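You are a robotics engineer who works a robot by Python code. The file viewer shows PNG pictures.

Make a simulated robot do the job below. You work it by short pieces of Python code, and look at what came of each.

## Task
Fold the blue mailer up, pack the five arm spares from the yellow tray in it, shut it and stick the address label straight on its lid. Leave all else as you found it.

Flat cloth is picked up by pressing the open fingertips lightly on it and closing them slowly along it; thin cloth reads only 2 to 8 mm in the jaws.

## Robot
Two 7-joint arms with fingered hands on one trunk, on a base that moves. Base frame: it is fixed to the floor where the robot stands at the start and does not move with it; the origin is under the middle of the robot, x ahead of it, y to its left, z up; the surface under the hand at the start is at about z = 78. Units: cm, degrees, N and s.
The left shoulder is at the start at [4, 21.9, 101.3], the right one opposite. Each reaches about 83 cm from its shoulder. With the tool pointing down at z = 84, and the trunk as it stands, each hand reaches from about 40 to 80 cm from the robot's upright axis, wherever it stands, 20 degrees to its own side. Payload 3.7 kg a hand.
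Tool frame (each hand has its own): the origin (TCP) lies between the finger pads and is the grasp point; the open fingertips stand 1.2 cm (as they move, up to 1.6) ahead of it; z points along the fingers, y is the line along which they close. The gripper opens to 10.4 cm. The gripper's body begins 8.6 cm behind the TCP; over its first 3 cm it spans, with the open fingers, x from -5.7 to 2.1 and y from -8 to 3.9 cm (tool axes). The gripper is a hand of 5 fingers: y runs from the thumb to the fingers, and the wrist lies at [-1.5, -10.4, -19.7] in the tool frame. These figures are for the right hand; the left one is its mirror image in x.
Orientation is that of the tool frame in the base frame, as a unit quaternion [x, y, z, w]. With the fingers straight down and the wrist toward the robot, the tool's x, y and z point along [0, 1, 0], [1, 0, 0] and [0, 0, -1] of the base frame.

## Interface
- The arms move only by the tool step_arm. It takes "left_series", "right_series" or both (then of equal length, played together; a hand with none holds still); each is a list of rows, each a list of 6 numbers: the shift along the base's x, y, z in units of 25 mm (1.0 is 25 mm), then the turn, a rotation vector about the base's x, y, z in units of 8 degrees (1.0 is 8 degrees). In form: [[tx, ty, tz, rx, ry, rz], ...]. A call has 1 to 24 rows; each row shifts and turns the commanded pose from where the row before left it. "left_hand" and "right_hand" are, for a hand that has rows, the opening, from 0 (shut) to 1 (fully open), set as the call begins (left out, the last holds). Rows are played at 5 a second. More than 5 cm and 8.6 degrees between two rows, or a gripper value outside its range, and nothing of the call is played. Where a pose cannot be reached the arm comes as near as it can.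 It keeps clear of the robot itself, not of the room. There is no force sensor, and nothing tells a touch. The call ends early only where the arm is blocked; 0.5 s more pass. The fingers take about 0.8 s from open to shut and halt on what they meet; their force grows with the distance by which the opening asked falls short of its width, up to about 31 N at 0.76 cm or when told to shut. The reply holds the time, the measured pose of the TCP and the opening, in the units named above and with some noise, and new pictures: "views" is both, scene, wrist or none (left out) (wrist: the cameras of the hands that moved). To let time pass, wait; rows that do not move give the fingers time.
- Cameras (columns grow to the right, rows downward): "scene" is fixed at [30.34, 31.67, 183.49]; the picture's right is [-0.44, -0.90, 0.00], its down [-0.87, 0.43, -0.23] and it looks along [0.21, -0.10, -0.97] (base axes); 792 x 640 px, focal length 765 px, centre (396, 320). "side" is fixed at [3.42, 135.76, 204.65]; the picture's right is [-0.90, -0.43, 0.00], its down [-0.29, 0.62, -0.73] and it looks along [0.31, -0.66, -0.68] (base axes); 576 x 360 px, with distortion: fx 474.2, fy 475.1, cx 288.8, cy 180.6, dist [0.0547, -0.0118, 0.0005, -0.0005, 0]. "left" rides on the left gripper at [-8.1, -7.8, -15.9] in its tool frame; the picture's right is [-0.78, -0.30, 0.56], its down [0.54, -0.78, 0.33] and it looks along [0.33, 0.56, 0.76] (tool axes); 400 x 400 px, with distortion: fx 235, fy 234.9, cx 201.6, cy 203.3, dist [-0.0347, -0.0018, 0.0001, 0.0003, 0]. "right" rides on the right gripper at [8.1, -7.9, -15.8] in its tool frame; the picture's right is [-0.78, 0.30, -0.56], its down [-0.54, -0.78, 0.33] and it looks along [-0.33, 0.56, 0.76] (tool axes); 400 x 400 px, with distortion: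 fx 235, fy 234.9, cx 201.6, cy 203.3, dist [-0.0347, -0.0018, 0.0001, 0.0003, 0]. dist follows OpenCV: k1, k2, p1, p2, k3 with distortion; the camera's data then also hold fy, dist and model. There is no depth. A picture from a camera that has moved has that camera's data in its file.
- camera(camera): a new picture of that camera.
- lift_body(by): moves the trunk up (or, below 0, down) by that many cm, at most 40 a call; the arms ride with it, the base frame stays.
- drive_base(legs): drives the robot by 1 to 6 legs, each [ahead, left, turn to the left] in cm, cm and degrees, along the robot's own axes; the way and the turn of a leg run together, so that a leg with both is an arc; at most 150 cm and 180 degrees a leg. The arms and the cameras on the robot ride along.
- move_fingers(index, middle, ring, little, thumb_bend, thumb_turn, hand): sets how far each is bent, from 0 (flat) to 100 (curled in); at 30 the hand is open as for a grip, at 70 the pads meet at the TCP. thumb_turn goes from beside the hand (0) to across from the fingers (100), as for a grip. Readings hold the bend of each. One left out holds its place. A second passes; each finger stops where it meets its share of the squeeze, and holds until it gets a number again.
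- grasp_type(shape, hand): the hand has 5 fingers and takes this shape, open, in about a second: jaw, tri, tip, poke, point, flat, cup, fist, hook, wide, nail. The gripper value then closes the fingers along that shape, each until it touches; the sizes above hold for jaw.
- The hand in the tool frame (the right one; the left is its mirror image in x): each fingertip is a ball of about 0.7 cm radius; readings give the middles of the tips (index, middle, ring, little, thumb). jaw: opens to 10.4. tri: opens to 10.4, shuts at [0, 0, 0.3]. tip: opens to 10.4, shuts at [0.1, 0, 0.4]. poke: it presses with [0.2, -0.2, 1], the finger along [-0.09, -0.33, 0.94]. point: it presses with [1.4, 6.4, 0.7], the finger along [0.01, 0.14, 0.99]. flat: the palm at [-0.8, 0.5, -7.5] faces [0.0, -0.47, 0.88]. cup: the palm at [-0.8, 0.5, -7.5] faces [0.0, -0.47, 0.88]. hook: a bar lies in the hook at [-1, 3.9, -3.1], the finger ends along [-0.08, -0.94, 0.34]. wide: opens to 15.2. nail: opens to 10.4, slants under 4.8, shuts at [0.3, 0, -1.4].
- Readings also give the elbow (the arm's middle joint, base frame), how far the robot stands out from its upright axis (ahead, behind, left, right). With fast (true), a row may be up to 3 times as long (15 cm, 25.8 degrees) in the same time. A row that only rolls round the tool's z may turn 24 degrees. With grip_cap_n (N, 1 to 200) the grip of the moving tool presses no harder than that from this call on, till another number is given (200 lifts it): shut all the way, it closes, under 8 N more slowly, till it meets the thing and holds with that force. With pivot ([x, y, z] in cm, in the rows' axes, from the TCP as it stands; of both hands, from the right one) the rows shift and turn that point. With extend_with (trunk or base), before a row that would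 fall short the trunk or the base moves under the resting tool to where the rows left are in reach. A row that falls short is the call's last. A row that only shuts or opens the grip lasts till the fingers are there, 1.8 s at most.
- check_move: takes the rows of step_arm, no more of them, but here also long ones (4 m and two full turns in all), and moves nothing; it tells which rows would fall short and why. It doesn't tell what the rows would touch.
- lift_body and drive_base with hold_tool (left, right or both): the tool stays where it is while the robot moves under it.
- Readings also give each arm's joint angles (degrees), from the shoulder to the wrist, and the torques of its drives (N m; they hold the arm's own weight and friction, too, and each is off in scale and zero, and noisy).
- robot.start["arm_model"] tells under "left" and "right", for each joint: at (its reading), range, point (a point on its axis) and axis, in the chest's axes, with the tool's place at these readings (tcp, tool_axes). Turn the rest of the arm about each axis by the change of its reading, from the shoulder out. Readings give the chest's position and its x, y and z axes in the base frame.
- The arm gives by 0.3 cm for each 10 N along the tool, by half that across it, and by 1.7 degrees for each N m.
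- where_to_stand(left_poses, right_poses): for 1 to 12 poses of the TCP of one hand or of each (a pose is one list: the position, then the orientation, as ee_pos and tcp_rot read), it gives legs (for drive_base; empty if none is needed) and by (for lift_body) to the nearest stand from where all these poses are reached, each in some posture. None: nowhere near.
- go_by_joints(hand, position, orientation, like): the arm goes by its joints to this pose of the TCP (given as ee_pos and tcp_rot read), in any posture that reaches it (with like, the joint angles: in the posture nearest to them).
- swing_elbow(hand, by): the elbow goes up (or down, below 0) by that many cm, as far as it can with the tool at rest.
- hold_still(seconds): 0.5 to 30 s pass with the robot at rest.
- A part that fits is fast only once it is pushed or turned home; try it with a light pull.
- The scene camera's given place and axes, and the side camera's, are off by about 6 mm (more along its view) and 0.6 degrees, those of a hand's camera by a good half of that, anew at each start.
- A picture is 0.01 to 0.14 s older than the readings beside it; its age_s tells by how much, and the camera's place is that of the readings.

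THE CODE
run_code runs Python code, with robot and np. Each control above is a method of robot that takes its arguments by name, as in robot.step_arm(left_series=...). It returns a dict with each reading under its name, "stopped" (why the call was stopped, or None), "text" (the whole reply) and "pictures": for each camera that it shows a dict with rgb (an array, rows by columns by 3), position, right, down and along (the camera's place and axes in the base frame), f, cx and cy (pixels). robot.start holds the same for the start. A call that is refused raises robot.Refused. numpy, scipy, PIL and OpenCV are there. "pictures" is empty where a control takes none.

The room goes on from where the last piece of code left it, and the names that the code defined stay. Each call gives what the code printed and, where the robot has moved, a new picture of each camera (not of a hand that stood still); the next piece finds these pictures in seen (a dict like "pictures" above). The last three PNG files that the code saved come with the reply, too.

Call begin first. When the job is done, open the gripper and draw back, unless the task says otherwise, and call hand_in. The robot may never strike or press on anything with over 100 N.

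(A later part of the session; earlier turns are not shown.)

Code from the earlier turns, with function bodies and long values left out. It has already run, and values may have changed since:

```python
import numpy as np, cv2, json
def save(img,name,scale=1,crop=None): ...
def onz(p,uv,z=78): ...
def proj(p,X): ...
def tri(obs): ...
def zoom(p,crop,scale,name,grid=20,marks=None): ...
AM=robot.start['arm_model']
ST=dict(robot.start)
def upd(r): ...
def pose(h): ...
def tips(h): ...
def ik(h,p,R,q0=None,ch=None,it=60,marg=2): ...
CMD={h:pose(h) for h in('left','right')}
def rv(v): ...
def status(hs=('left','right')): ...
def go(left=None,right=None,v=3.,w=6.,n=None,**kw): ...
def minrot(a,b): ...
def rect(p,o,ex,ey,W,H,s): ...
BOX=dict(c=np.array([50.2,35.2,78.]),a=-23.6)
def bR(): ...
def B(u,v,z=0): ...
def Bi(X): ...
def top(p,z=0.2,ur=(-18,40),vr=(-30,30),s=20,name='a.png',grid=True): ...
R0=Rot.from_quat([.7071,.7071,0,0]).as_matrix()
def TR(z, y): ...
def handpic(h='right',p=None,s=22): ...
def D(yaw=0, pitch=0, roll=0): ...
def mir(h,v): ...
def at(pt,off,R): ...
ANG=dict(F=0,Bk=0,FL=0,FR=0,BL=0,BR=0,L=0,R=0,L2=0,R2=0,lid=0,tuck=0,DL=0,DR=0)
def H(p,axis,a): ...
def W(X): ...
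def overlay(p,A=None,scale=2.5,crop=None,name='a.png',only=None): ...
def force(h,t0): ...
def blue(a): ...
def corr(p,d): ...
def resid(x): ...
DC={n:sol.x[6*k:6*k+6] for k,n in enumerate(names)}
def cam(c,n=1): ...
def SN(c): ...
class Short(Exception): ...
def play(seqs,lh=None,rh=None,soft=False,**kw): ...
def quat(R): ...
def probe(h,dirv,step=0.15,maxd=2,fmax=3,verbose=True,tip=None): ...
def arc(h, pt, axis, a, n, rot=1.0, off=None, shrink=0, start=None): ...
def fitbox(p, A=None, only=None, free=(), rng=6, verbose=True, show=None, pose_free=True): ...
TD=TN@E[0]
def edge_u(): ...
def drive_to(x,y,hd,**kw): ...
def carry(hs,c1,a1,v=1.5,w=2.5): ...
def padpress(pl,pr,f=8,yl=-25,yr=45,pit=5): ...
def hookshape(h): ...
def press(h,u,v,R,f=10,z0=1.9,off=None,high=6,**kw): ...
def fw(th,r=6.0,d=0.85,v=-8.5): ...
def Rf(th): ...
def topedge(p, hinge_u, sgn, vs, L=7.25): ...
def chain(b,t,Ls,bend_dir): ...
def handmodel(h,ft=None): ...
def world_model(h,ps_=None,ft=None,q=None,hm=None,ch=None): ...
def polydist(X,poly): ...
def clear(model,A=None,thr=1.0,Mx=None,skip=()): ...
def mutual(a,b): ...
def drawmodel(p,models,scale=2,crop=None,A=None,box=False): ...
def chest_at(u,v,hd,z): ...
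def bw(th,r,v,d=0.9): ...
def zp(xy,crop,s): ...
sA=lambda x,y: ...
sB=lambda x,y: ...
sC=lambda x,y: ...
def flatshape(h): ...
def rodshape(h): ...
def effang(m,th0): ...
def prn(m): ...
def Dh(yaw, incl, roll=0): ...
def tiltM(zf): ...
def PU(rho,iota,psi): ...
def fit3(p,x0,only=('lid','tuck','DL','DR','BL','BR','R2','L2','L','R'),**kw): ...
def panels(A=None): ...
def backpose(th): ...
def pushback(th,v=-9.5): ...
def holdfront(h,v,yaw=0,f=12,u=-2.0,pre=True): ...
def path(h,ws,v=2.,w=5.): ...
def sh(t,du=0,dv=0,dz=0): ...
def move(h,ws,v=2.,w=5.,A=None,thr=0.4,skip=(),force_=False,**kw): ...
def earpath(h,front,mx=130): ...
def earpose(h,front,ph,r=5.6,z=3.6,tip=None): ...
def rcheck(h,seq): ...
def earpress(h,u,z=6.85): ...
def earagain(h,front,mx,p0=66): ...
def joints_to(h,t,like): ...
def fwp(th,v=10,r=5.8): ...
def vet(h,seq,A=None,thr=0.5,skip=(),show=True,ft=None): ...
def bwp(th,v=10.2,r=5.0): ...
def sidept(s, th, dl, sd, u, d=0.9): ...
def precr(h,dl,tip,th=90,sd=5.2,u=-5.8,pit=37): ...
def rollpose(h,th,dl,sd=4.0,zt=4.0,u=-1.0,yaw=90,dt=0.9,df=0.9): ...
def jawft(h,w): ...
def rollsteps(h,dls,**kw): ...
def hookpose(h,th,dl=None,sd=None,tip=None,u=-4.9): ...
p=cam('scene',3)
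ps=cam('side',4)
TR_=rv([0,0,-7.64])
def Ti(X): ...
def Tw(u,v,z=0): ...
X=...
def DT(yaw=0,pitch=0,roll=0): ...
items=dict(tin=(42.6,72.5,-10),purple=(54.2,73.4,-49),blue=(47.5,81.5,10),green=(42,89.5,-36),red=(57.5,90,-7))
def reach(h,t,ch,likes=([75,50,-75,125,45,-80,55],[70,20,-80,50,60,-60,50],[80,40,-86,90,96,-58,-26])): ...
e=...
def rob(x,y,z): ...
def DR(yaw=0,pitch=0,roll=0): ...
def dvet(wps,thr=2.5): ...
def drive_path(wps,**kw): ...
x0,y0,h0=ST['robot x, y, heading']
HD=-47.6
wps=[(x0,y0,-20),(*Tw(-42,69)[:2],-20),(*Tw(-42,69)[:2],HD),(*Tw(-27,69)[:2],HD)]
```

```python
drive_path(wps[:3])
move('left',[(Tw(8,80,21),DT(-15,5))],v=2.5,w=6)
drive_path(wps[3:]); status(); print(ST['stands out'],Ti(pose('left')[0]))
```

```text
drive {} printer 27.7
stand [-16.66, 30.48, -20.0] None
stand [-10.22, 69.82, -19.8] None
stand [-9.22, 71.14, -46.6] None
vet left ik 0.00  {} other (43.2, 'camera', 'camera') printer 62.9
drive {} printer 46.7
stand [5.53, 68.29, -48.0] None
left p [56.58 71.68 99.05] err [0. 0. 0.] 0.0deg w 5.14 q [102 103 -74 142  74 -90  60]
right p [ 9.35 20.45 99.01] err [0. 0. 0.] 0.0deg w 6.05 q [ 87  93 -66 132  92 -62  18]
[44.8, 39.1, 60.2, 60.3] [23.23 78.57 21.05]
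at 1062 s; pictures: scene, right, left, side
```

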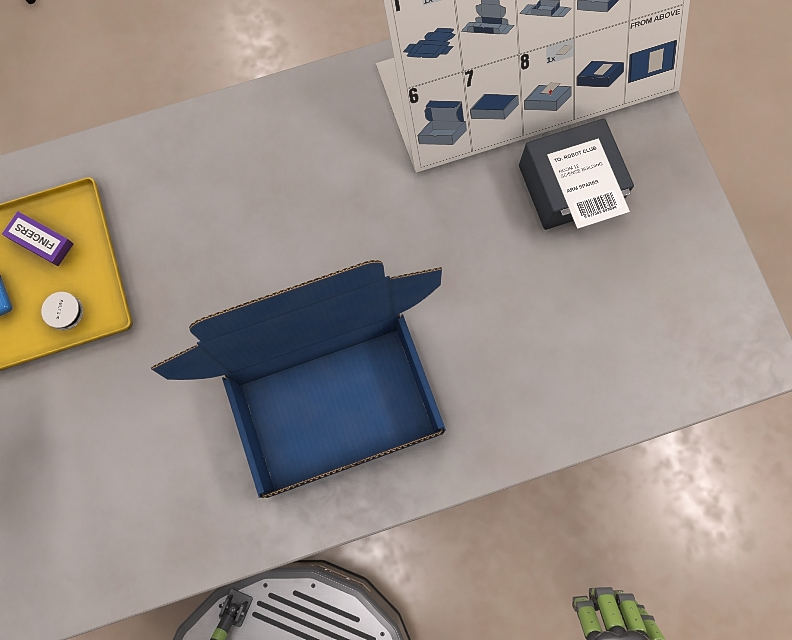

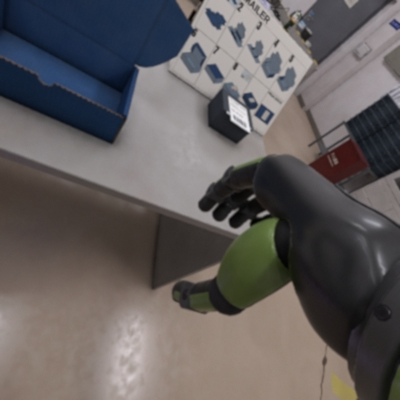

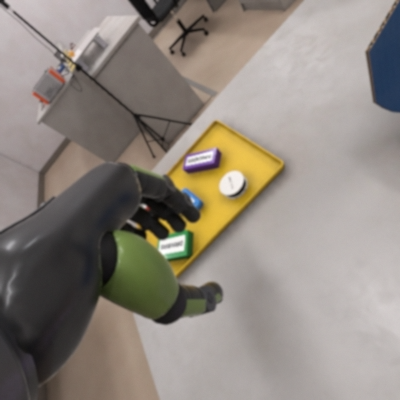

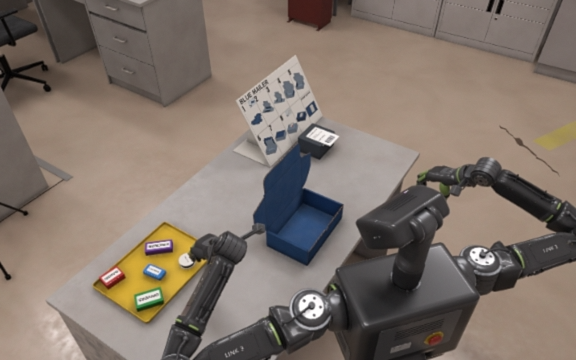

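```python
h='left'; V=[]
for t in ((Tw(38,100,11),DT(-20,0)),(Tw(50,97,10),DT(-30,-8))):
    move(h,[t],v=2.5,w=6,lh=1.0); V.append(cam('left',3))
def ttop(p,z,ur=(35,63),vr=(62,98),s=22):
    a=rect(p,Tw(ur[1],vr[1],z),-TR_[:,1],-TR_[:,0],vr[1]-vr[0],ur[1]-ur[0],s).copy()
    for u in range(int(np.ceil(ur[0]/2))*2,int(ur[1])+1,2):
        y=int(round((ur[1]-u)*s)); cv2.putText(a,str(u),(2,y+4),0,.4,(255,0,0),1)
        for v in range(int(np.ceil(vr[0]/2))*2,int(vr[1])+1,2): cv2.circle(a,(int(round((vr[1]-v)*s)),y),1,(255,0,0),-1)
    for v in range(int(np.ceil(vr[0]/2))*2,int(vr[1])+1,2): cv2.putText(a,str(v),(int((vr[1]-v)*s)-8,12),0,.4,(255,0,0),1)
    return a
zoom(V[0],(100,40,400,340),3.3,'a.png'); zoom(V[1],(100,40,400,340),3.3,'b.png')
```

```text
vet left ik 0.00  {} other (45.4, 'upper', 'upper') printer 76.3
vet left ik 0.01  {} other (45.7, 'upper', 'upper') printer 88.2
at 1070 s; pictures: scene, left, side, a.png, b.png
```

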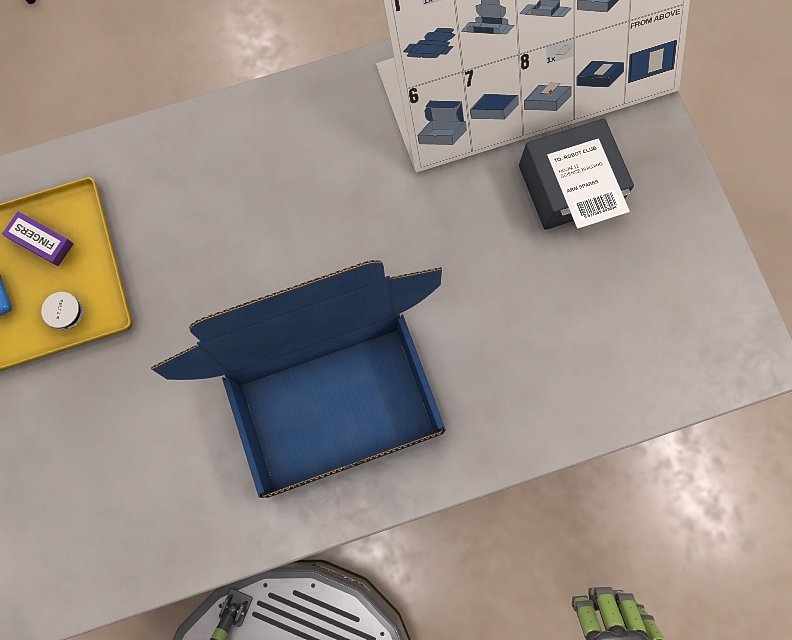

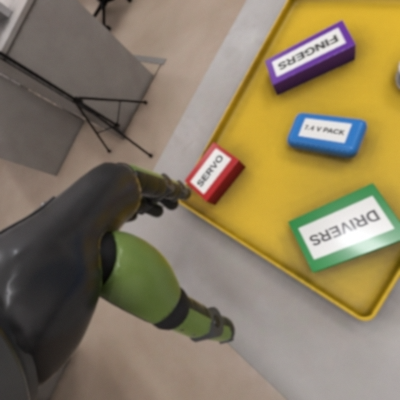

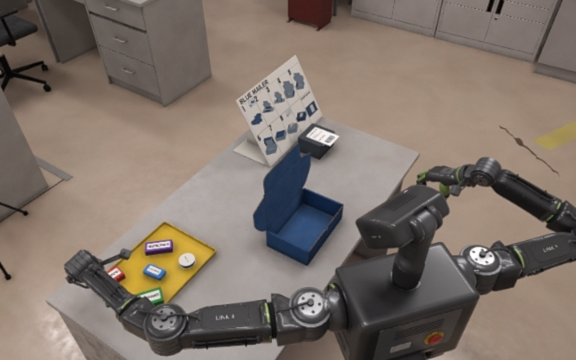

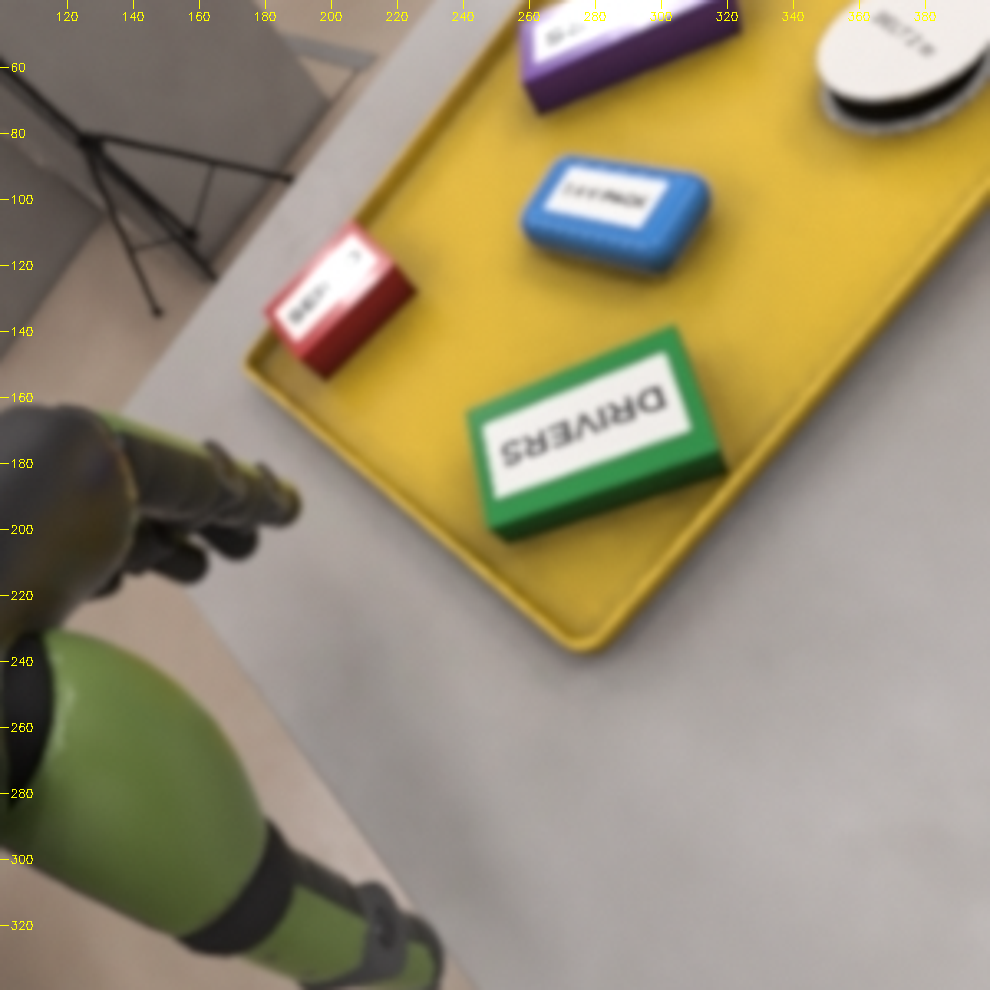

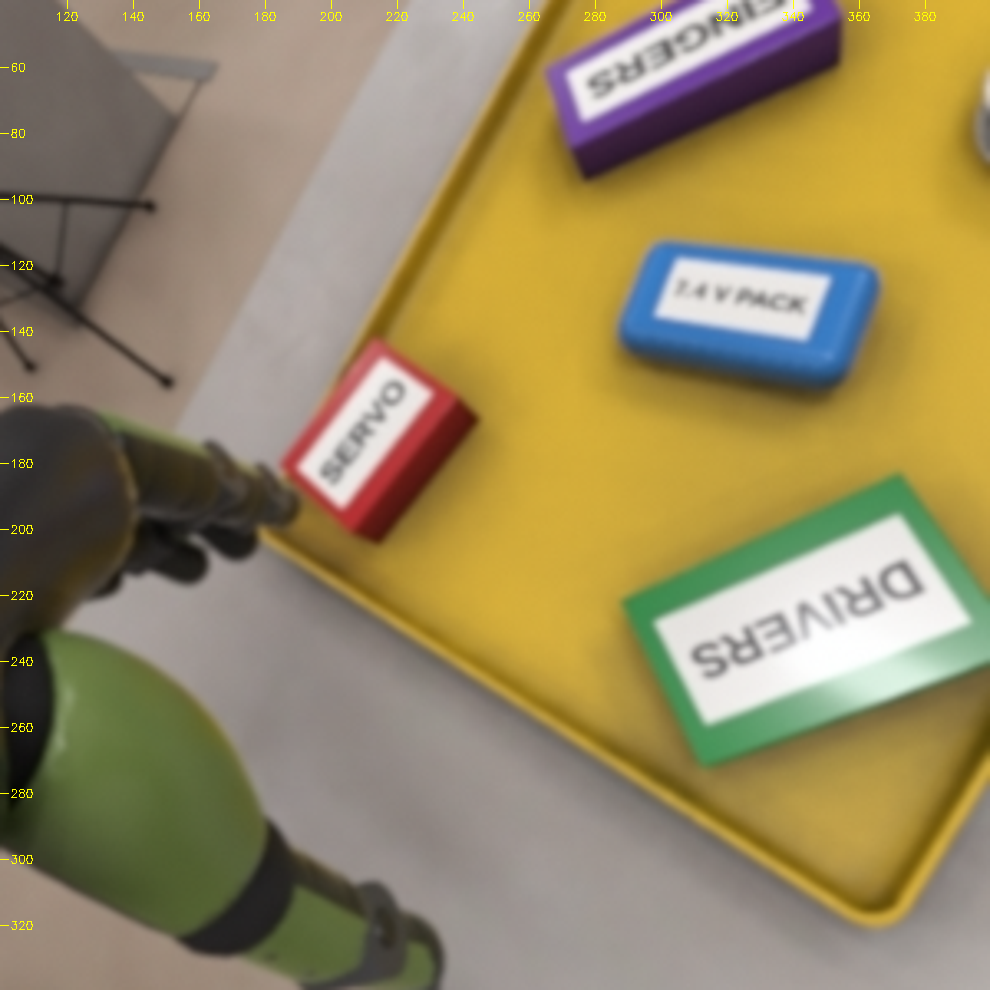

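```python
Z=lambda x,y:(100+x/3.3-.5,40+y/3.3-.5)
pairs=dict(g_fl=((466,412),(622,601)),g_fr=((676,325),(900,473)),g_nl=((490,532),(707,768)),gl1=((482,422),(654,619)),gl2=((667,352),(900,513)),gl3=((692,431),(972,621)),gl4=((496,499),(708,726)),
 r_a=((265,313),(281,466)),r_b=((356,219),(378,337)),r_c=((397,261),(456,396)),r_d=((301,362),(355,533)),r_cb=((417,290),(479,418)),r_db=((326,380),(378,543)),
 bl1=((566,165),(676,258)),bl2=((669,181),(833,277)),bl3=((646,228),(808,341)),bl4=((544,209),(654,317)),
 p_nl=((527,84),(574,148)),p_nlb=((540,114),(588,180)),p_nrb=((742,32),(838,63)),tray=((582,647),(876,921)))
P3={}
for k,(a,b) in pairs.items():
    X,e=tri([(V[0],Z(*a)),(V[1],Z(*b))]); P3[k]=Ti(X); print(k,Ti(X),np.round(e,1))
save(np.hstack([ttop(V[0],2.6,s=18),ttop(V[1],2.6,s=18)]),'a.png')
save(np.hstack([ttop(ps,2.6,s=18),ttop(p,2.6,s=18)]),'b.png')
```

```text
g_fl [46.91 91.34  2.14] [0.2 0.2]
g_fr [42.29 84.84  1.97] [0.3 0.4]
g_nl [42.72 94.35  1.92] [0.1 0.1]
gl1 [45.81 91.37  2.4 ] [0.3 0.4]
gl2 [41.82 85.87  2.08] [0.4 0.5]
gl3 [39.28 87.75  2.  ] [0. 0.]
gl4 [43.2  93.31  2.28] [0. 0.]
r_a [60.73 92.81  2.4 ] [0.2 0.2]
r_b [59.69 86.61  2.3 ] [0.5 0.7]
r_c [55.29 87.56  2.4 ] [0.8 1. ]
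r_d [56.2  93.64  2.4 ] [0. 0.]
r_cb [55.11 87.66  0.49] [0.2 0.3]
r_db [56.34 93.56  0.36] [0.3 0.4]
bl1 [50.6  80.98  2.6 ] [0.3 0.3]
bl2 [46.22 80.22  2.34] [0.4 0.5]
bl3 [46.06 81.97  1.82] [0.8 1. ]
bl4 [50.46 82.79  2.13] [0.4 0.5]
p_nl [56.35 77.55  1.92] [0.5 0.6]
p_nlb [56.04 77.79  0.45] [0.4 0.5]
p_nrb [49.95 71.7   0.07] [0.3 0.4]
tray [37.67 95.45  1.12] [0.3 0.4]
at 1070 s; pictures: a.png, b.png
```

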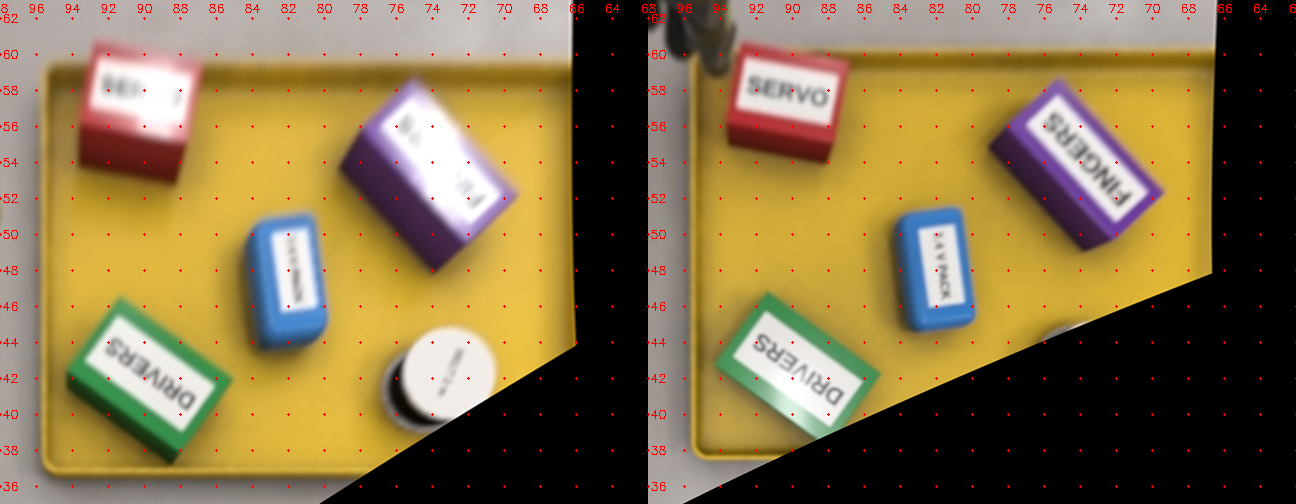

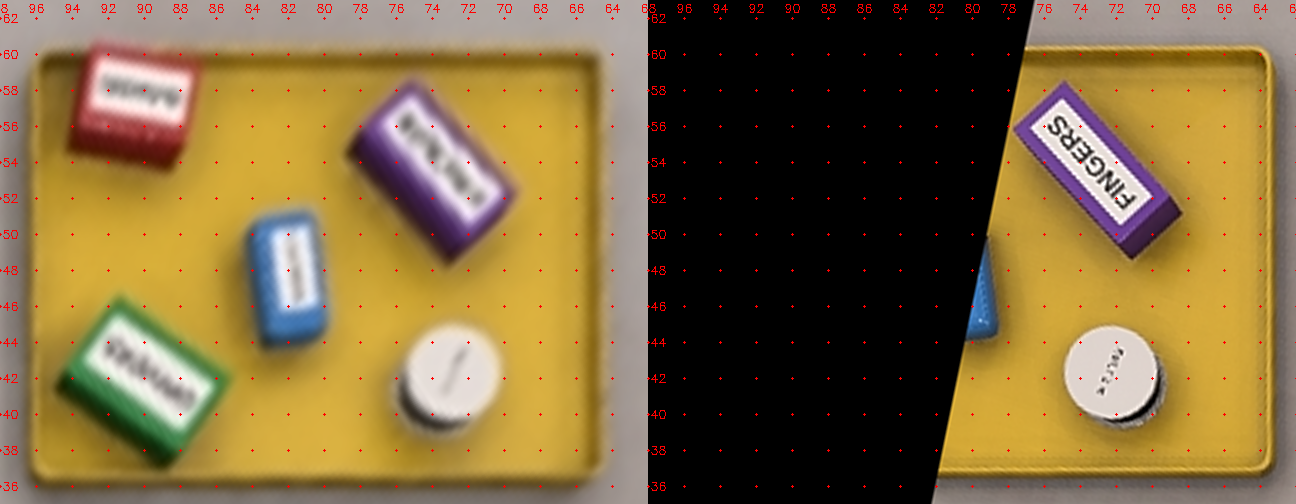

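```python
h='left'; upd(robot.grasp_type(shape='tri',hand=h)); go(left=(None,None),lh=0.7,n=3); print(ST['left_fingertips'],ST['left_bend'],ST['left_grip_width'])
IT=dict(green=dict(c=(42.5,89.6),a=-35.3,w=5.1,l=8.0,top=2.1),red=dict(c=(58.0,90.15),a=-11,w=4.55,l=6.2,top=2.4),blue=dict(c=(48.2,81.7),a=-81,w=3.6,l=6.8,top=2.2),purple=dict(c=(54.1,73.4),a=-49,w=3.7,l=8.8,top=2.2),spool=dict(c=(42.5,72.6),a=-40,w=5.3,l=5.3,top=1.9))
def itpts(n,z=None):
    d=IT[n]; Rz=rv([0,0,d['a']]); z=d['top'] if z is None else z
    q=[(d['w']/2*np.cos(t),d['w']/2*np.sin(t)) for t in np.linspace(0,2*np.pi,20)] if n=='spool' else [(x*d['w']/2,y*d['l']/2) for x,y in((1,1),(1,-1),(-1,-1),(-1,1))]
    return np.array([Tw(*(np.r_[d['c'],z]+Rz@[x,y,0])) for x,y in q])
def itshow(p,names,scale=2.5,crop=(100,60,400,360),name='a.png'):
    a=overlay(p,None,scale,crop,None,only=('none',))
    for n in names:
        uv=(proj(p,itpts(n))-crop[:2]+.5)*scale; cv2.polylines(a,[np.round(uv*16).astype(np.int32)],True,(255,0,255),1,cv2.LINE_AA,4)
    if name: save(a,name)
    return a
def grasp_t(n,roll=0,z=1.75,off=0.25,pitch=0):
    d=IT[n]; R=DT(d['a'],pitch,roll); return at(Tw(*d['c'],z),[off,0,0],R)
def up(t,dz): return (t[0]+[0,0,dz],t[1])
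g=grasp_t('green',12,1.8,0.6)
move(h,[up(g,8),up(g,4)],v=2.5,w=6)
itshow(cam(h,2),IT); print(Ti(tips(h)))
ANG.update(FL=90,BL=90)
for t in ((B(2.6,-5,1.8),D(-90,0,12)),(B(3.4,5.3,1.8),D(-90,0,12)),(B(-3.6,-5,1.8),D(-90,0,0)),(B(-3,5.3,1.8),D(-90,0,0))): vet(h,[t],None,1.0)
```

```text
[[-0.97, 4.33, 0.37], [0.94, 4.43, 0.37], [2.42, -0.8, -5.44], [3.62, -0.86, -6.18], [-0.01, -4.41, 0.3]] [42.0, 42.0, 95.0, 96.0, 41.0, 99.0] 7.35
vet left ik 0.01  {} other (45.9, 'upper', 'upper') printer 80.3
[[45.12 85.95  5.01]
 [46.29 87.41  5.41]
 [42.16 90.63 11.4 ]
 [42.7  91.5  12.38]
 [38.51 91.8   5.27]]
vet left ik 0.01  {'R2:middle1': -0.1, 'R2:middle2': 0.0, 'base:index3': 0.3, 'R2:middle3': 0.3, 'BR:middle1': 0.4, 'base:thumb3': 0.5, 'BR:middle2': 0.5, 'table:index3': 0.5, 'R:middle1': 0.6, 'base:middle3': 0.7, 'R:middle2': 0.7, 'R2:index1': 0.7, 'table:thumb3': 0.7, 'BR:middle3': 0.8, 'R2:index2': 0.8, 'R2:index3': 0.9, 'table:middle3': 0.9} other (27.7, 'camera', 'index3') printer 27.3
vet left ik 0.02  {'base:index3': 0.3, 'base:thumb3': 0.5, 'table:index3': 0.5, 'base:middle3': 0.7, 'table:thumb3': 0.7, 'L2:thumb2': 0.8, 'L2:thumb1': 0.8, 'Bk:little1': 0.9, 'table:middle3': 0.9, 'lid:palm': 1.0, 'L2:thumb3': 1.0} other (36.1, 'camera', 'index3') printer 37.1
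vet left ik 0.00  {'R2:middle1': -0.1, 'R2:middle2': 0.0, 'R2:middle3': 0.3, 'FR:middle1': 0.4, 'base:middle3': 0.5, 'base:index3': 0.5, 'base:thumb3': 0.5, 'FR:middle2': 0.5, 'R:middle1': 0.6, 'R:middle2': 0.7, 'R2:index1': 0.7, 'table:middle3': 0.7, 'table:index3': 0.7, 'table:thumb3': 0.7, 'FR:middle3': 0.8, 'R2:index2': 0.8, 'R2:index3': 0.9} other (25.5, 'camera', 'index2') printer 29.3
vet left ik 0.00  {'base:middle3': 0.5, 'base:index3': 0.5, 'base:thumb3': 0.5, 'table:middle3': 0.7, 'table:index3': 0.7, 'table:thumb3': 0.7, 'L2:thumb2': 0.8, 'L2:thumb1': 0.8, 'L2:thumb3': 1.0} other (33.5, 'palm', 'index3') printer 38.6
at 1077 s; pictures: scene, left, side, a.png
```

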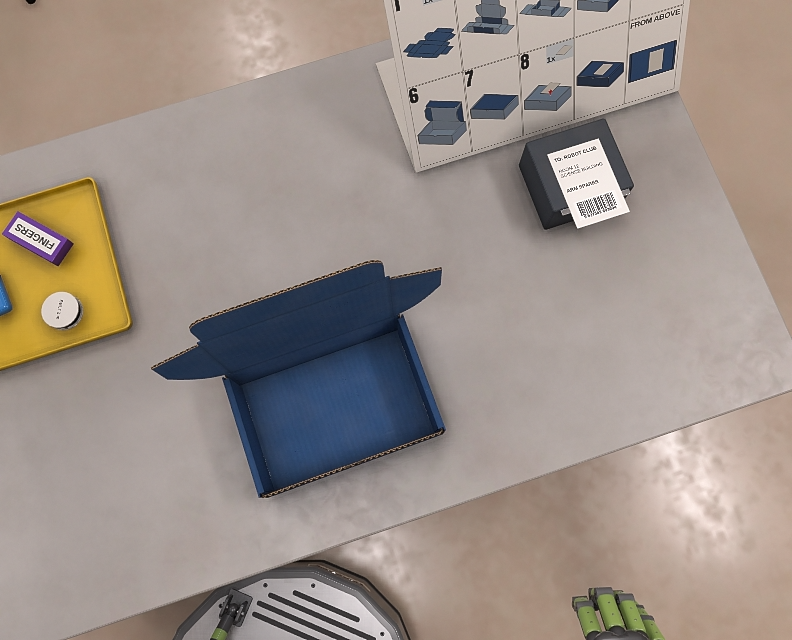

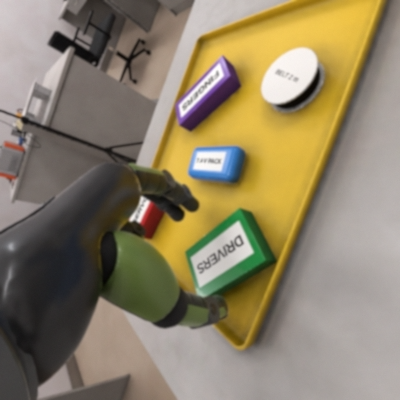

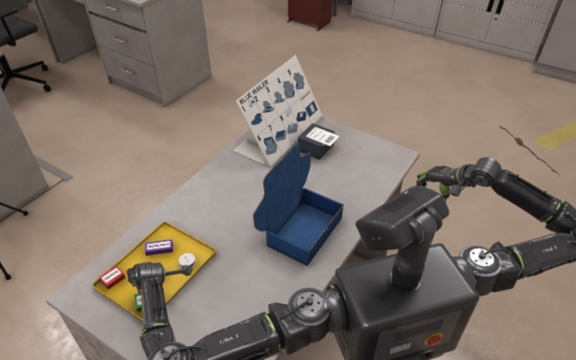

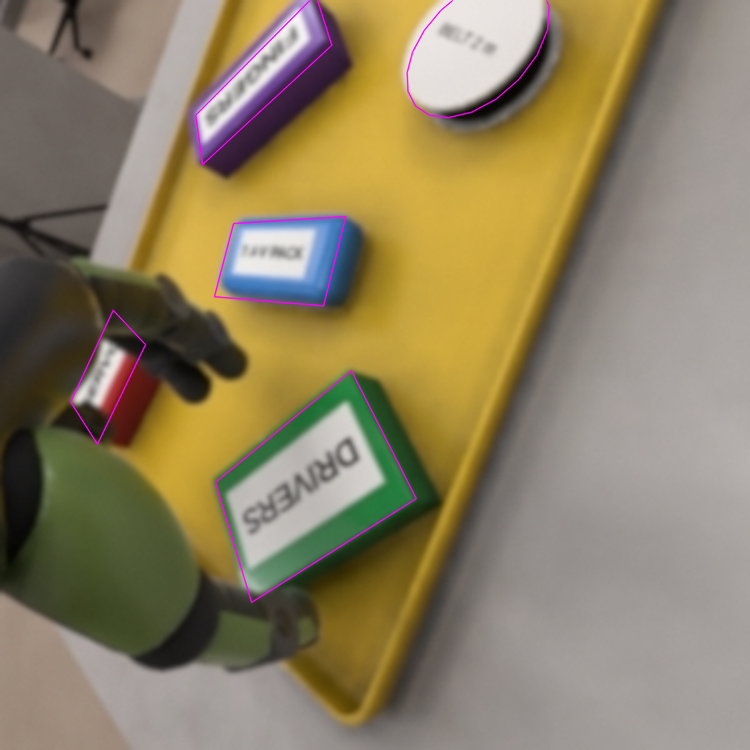

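```python
def grab(n,roll=0,z=1.8,off=0.0,extra=1.3,cap=12,pitch=0):
    h='left'; g=grasp_t(n,roll,z,off,pitch); w=(IT[n]['w']+extra)/10.4
    move(h,[up(g,3)],v=2,w=5,lh=w,thr=0.3); t0=np.array(ST['left_joint torques'])
    go(left=up(g,0.8),v=1.2); go(left=g,n=2); print('down',Ti(tips(h))[[0,1,4]].round(2).tolist(),'F',force(h,t0))
    go(left=(None,None),lh=0,n=5,grip_cap_n=cap); print('shut',ST['left_grip_width'],Ti(tips(h))[[0,1,4]].round(2).tolist())
    go(left=up(CMD[h],1.6),v=0.8); go(left=up(CMD[h],3),v=1.5); print('lifted',ST['left_grip_width']); return g
g=grab('green',12)
zoom(cam('left',2),(100,100,350,350),3.5,'a.png')
```

```text
vet left ik 0.00  {} other (45.9, 'upper', 'upper') printer 80.7
down [[45.23, 86.91, 1.37], [46.23, 88.22, 1.76], [39.27, 92.14, 1.6]] F [-1.31 -0.58  0.62]
shut 4.55 [[44.6, 87.51, 1.46], [45.45, 88.87, 1.72], [39.87, 91.71, 1.65]]
lifted 4.55
at 1084 s; pictures: scene, left, side, a.png
```

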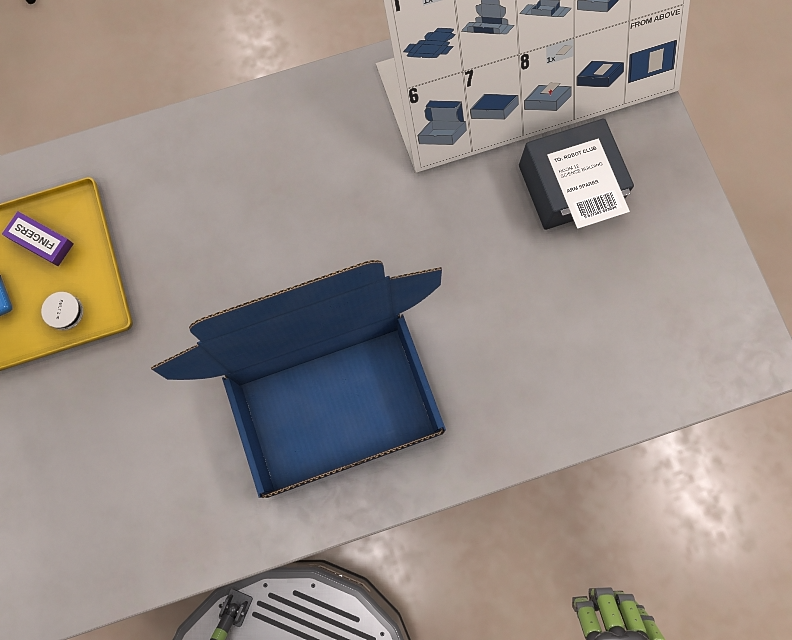

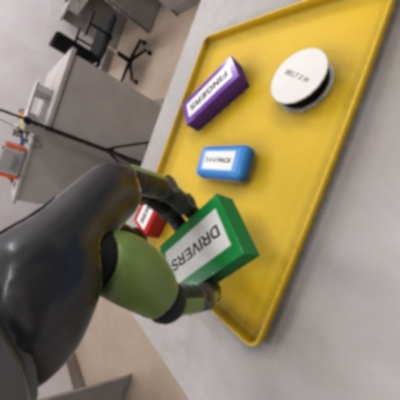

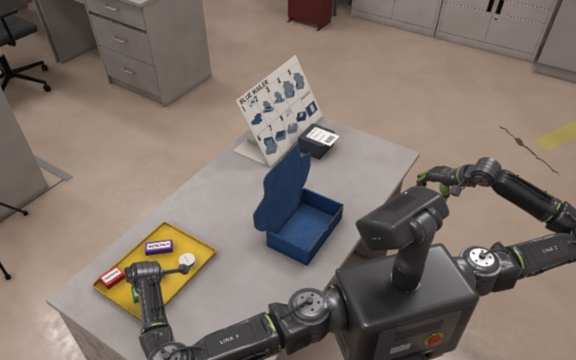

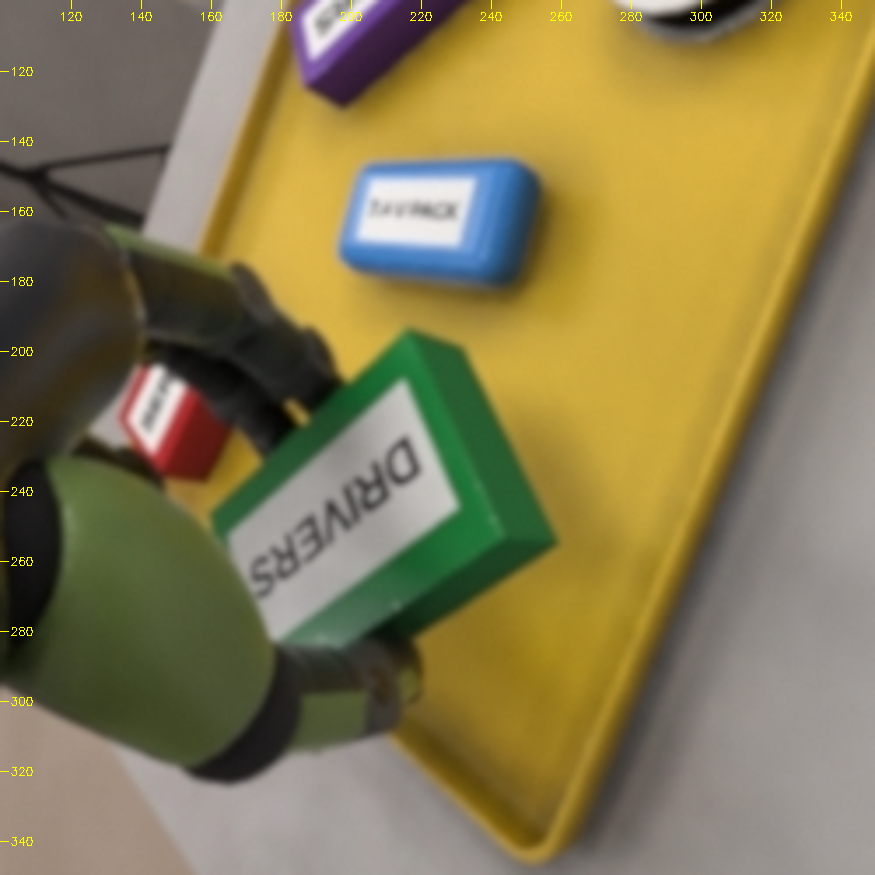

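```python
def tobox(u,v,roll,z=1.8,yaw=-90):
    h='left'; pl=(B(u,v,z),D(yaw,0,roll)); p0=CMD[h][0]
    ws=[(np.r_[p0[:2],78+12.5],CMD[h][1]),(Tw(22,74,13),DT(-60,0,roll)),(B(0,18,12.5),pl[1]),(B(min(u,1),v,12),pl[1]),(B(u,v,9),pl[1])]
    move(h,ws,v=2.5,w=5,thr=0.6); print('w',ST['left_grip_width']); return pl
pl=tobox(3.1,-4.6,12)
p=cam('scene',2); overlay(p,None,2.5,(140,250,480,520),'s.png'); overlay(cam('left',1),None,2,None,'l.png')
vet('left',path('left',[pl]),None,0.6,ft=None)
```

```text
vet left ik 0.00  {} other (26.2, 'camera', 'index1') printer 28.7
w 4.53
vet left ik 0.00  {'base:index3': 0.3, 'base:thumb3': 0.5, 'table:index3': 0.5, 'base:middle3': 0.6} other (28.1, 'camera', 'index2') printer 28.2
at 1092 s; pictures: scene, left, side, s.png, l.png
```

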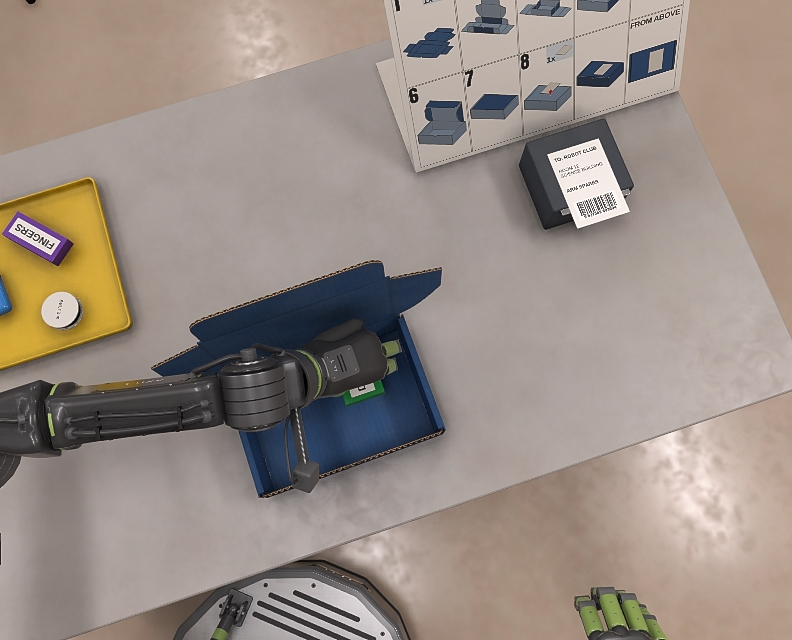

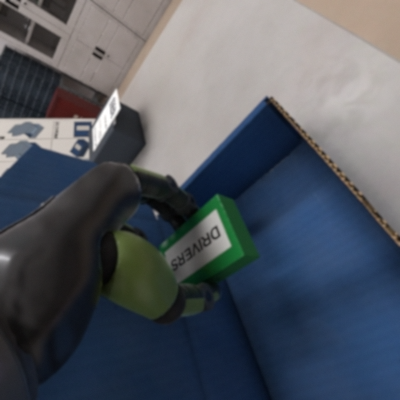

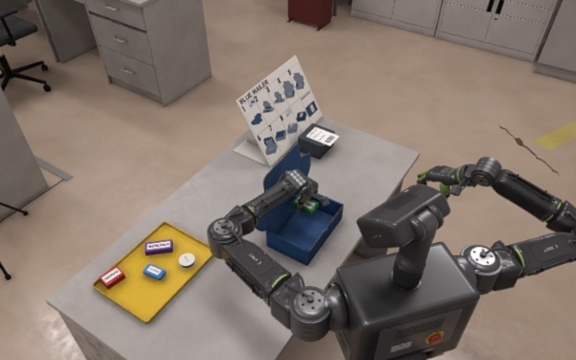

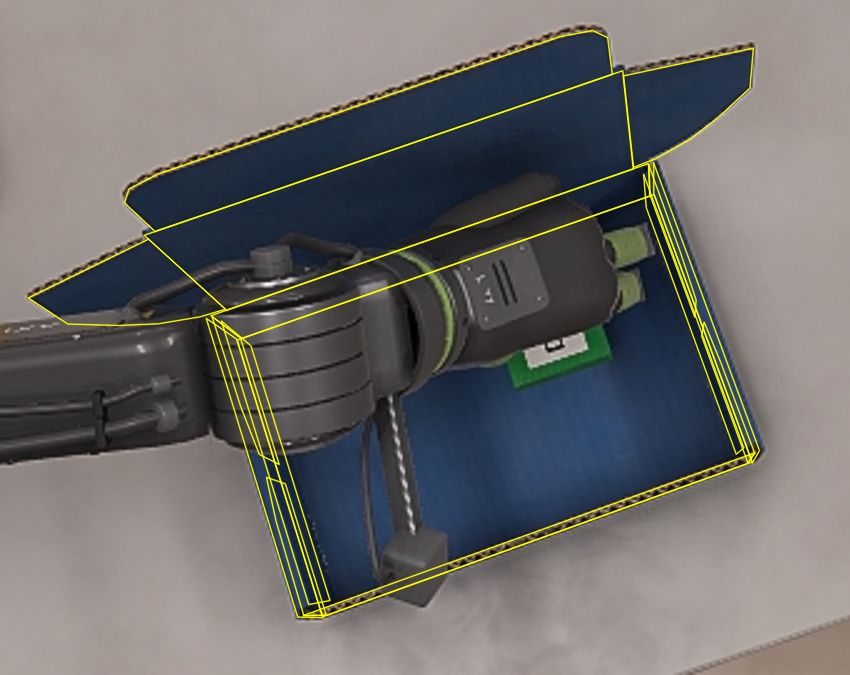

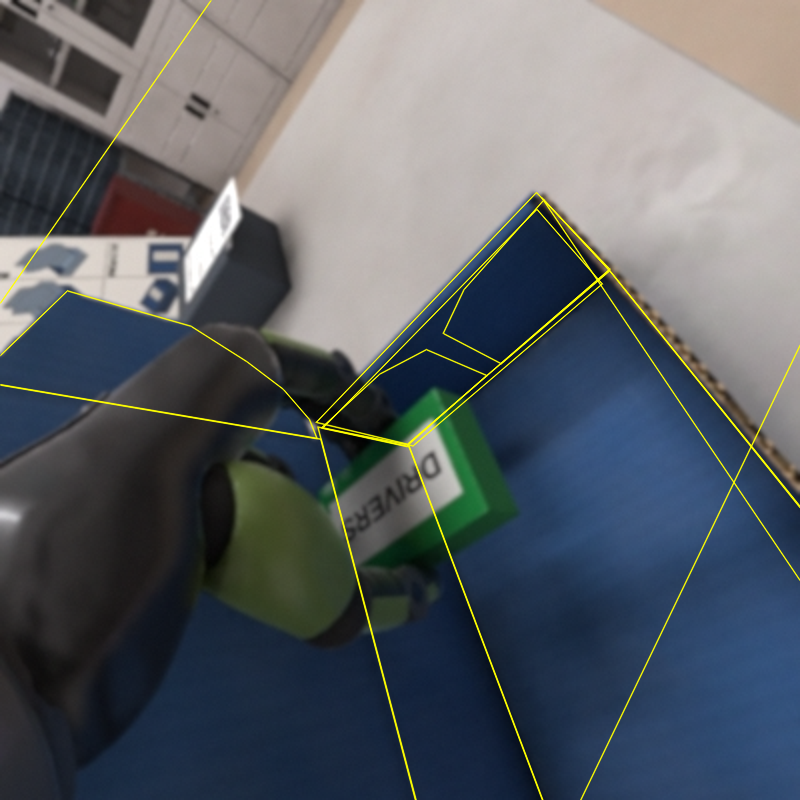

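```python
def putdown(pl,wopen,z_up=10.5):
    h='left'; go(left=up(pl,0.7),v=1.2); ok=probe(h,[0,0,-1],0.2,1.0,2.5,verbose=False); print('touch',ok,Bi(pose(h)[0]),ST['left_grip_width'])
    go(left=(None,None),lh=wopen/10.4,n=3); print(Bi(tips(h))[[0,1,4]].round(2).tolist())
    go(left=up(CMD[h],2.5),v=1); b=Bi(CMD[h][0]); go(left=(B(min(b[0],2.5),b[1]*0.9,z_up),None),v=2)
def totray(n,roll):
    h='left'; g=grasp_t(n,roll); R=CMD[h][1]
    move(h,[(B(0,0,12.5),R),(B(0,18,12.5),R),(Tw(22,74,12),DT(-60,0,roll)),up(g,7),up(g,4)],v=3,w=6,thr=0.6)
putdown(pl,6.0)
totray('spool',0)
p=cam('scene',2); overlay(p,None,2,(0,170,480,520),'s.png',only=('F','L','R')); itshow(cam('left',2),['spool','purple','blue'])
```

```text
touch True [ 3.09 -4.43  1.7 ] 4.55
[[2.47, -8.51, 1.23], [4.12, -8.32, 1.59], [3.32, -0.77, 1.44]]
vet left ik 0.00  {} other (28.7, 'camera', 'index1') printer 31.6
at 1108 s; pictures: scene, left, side, s.png, a.png
```

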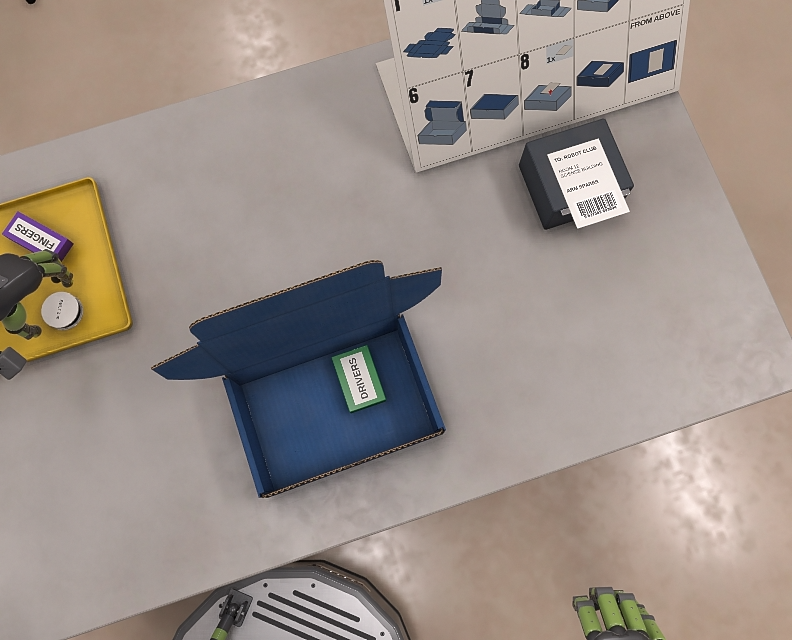

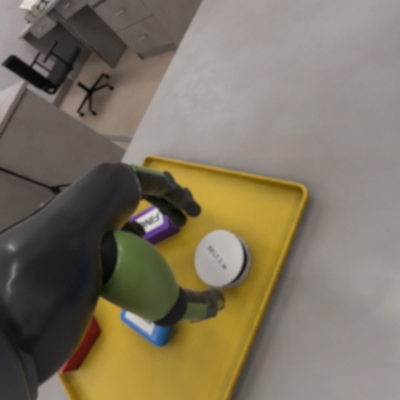

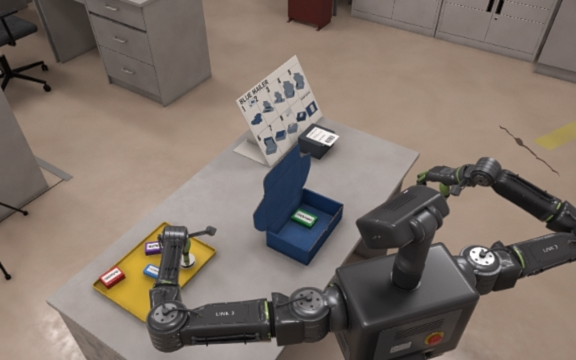

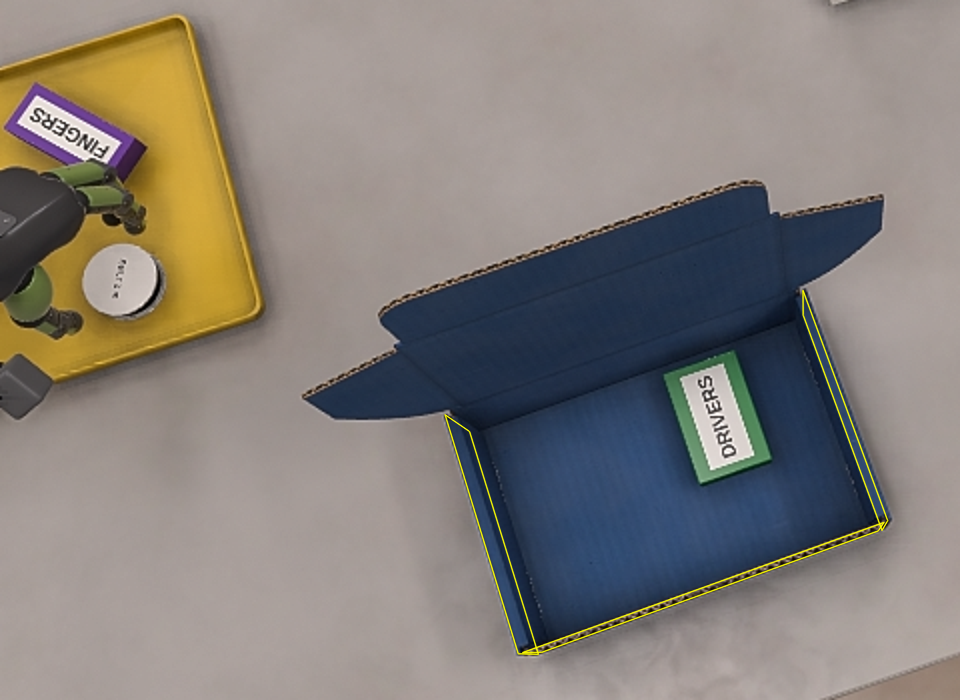

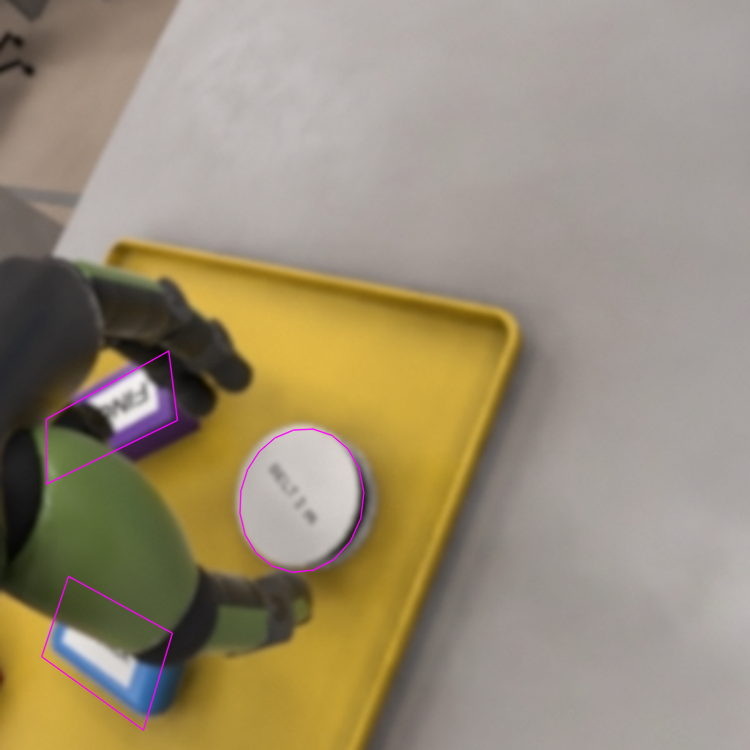

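```python
print(Bi(onz(p,[(332.5,356),(367,345.5),(385,399.5),(350.5,411)],80.1)))
g=grab('spool',0,z=1.65,extra=1.4)
zoom(cam('left',2),(100,100,350,350),3.5,'a.png')
```

```text
[[ 6.86 -1.93  2.1 ]
 [ 6.66 -6.88  2.1 ]
 [-1.21 -6.74  2.1 ]
 [-1.11 -1.83  2.1 ]]
vet left ik 0.00  {} other (45.8, 'upper', 'upper') printer 65.3
down [[45.0, 69.42, 1.28], [46.06, 70.69, 1.21], [39.27, 75.28, 1.41]] F [ 4.05 -3.63 -4.81]
shut 3.86 [[43.79, 70.43, 1.3], [44.93, 71.71, 1.23], [40.24, 74.63, 1.37]]
lifted 3.8
at 1114 s; pictures: scene, left, side, a.png
```

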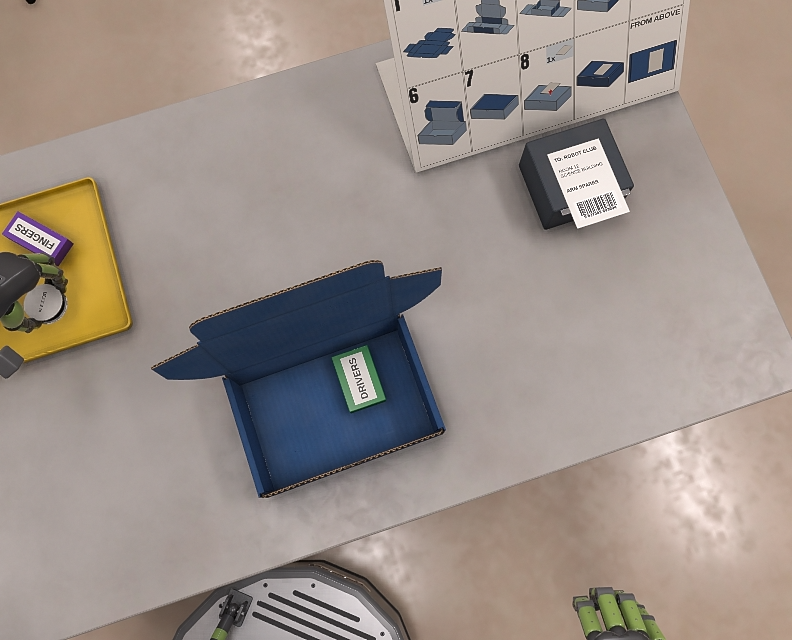

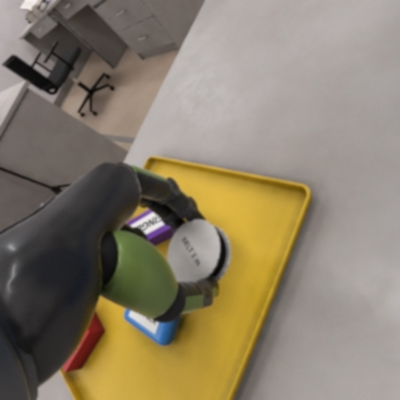

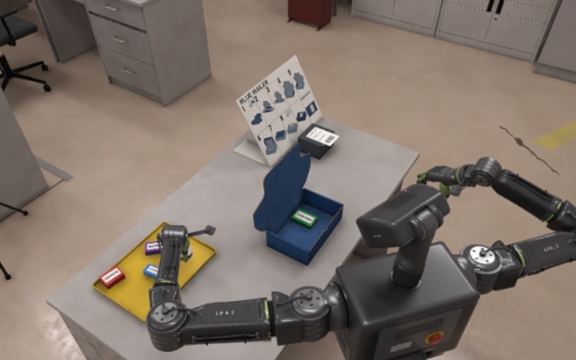

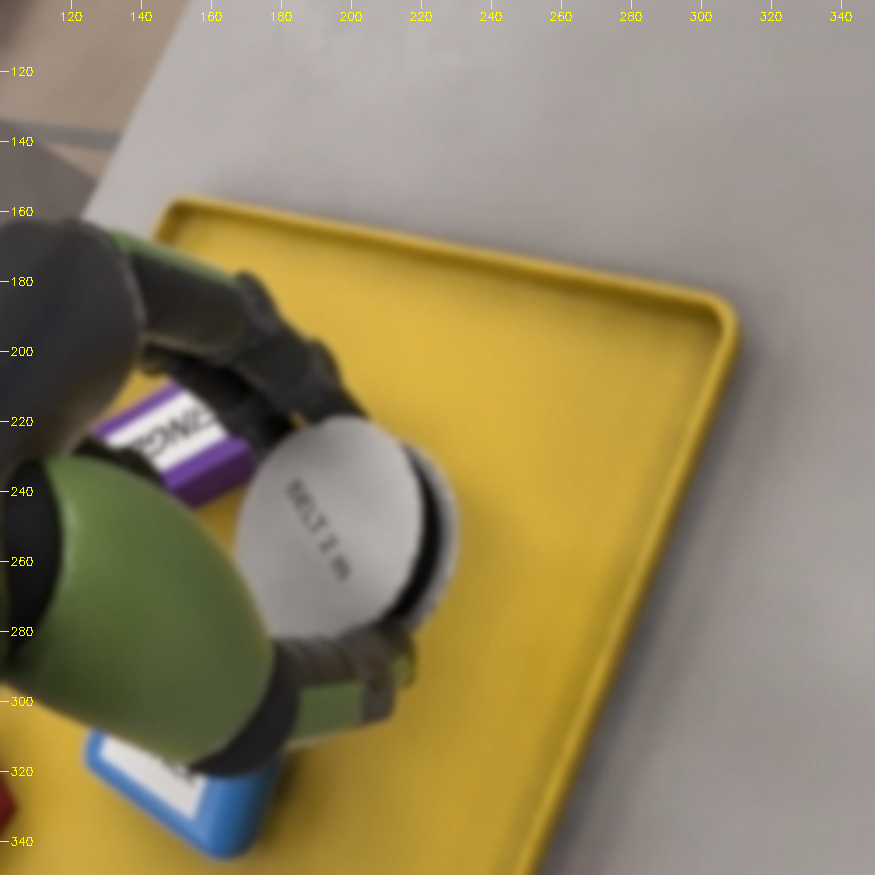

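```python
pl=tobox(-2.6,5.5,0,z=1.65); putdown(pl,6.6)
IT['blue'].update(a=9,w=6.8,l=3.6)
totray('blue',0)
p=cam('scene',2); top(p,2.1,(-10,10),(-15,15),30,'s.png'); itshow(cam('left',2),['red','purple','blue'])
```

```text
vet left ik 0.00  {} other (32.2, 'palm', 'index2') printer 39.8
w 3.83
touch True [-2.57  5.72  1.51] 3.88
[[-3.48, 1.76, 1.09], [-1.61, 1.78, 1.2], [-2.58, 9.82, 1.27]]
vet left ik 0.00  {} other (31.3, 'palm', 'index2') printer 33.7
at 1137 s; pictures: scene, left, side, s.png, a.png
```

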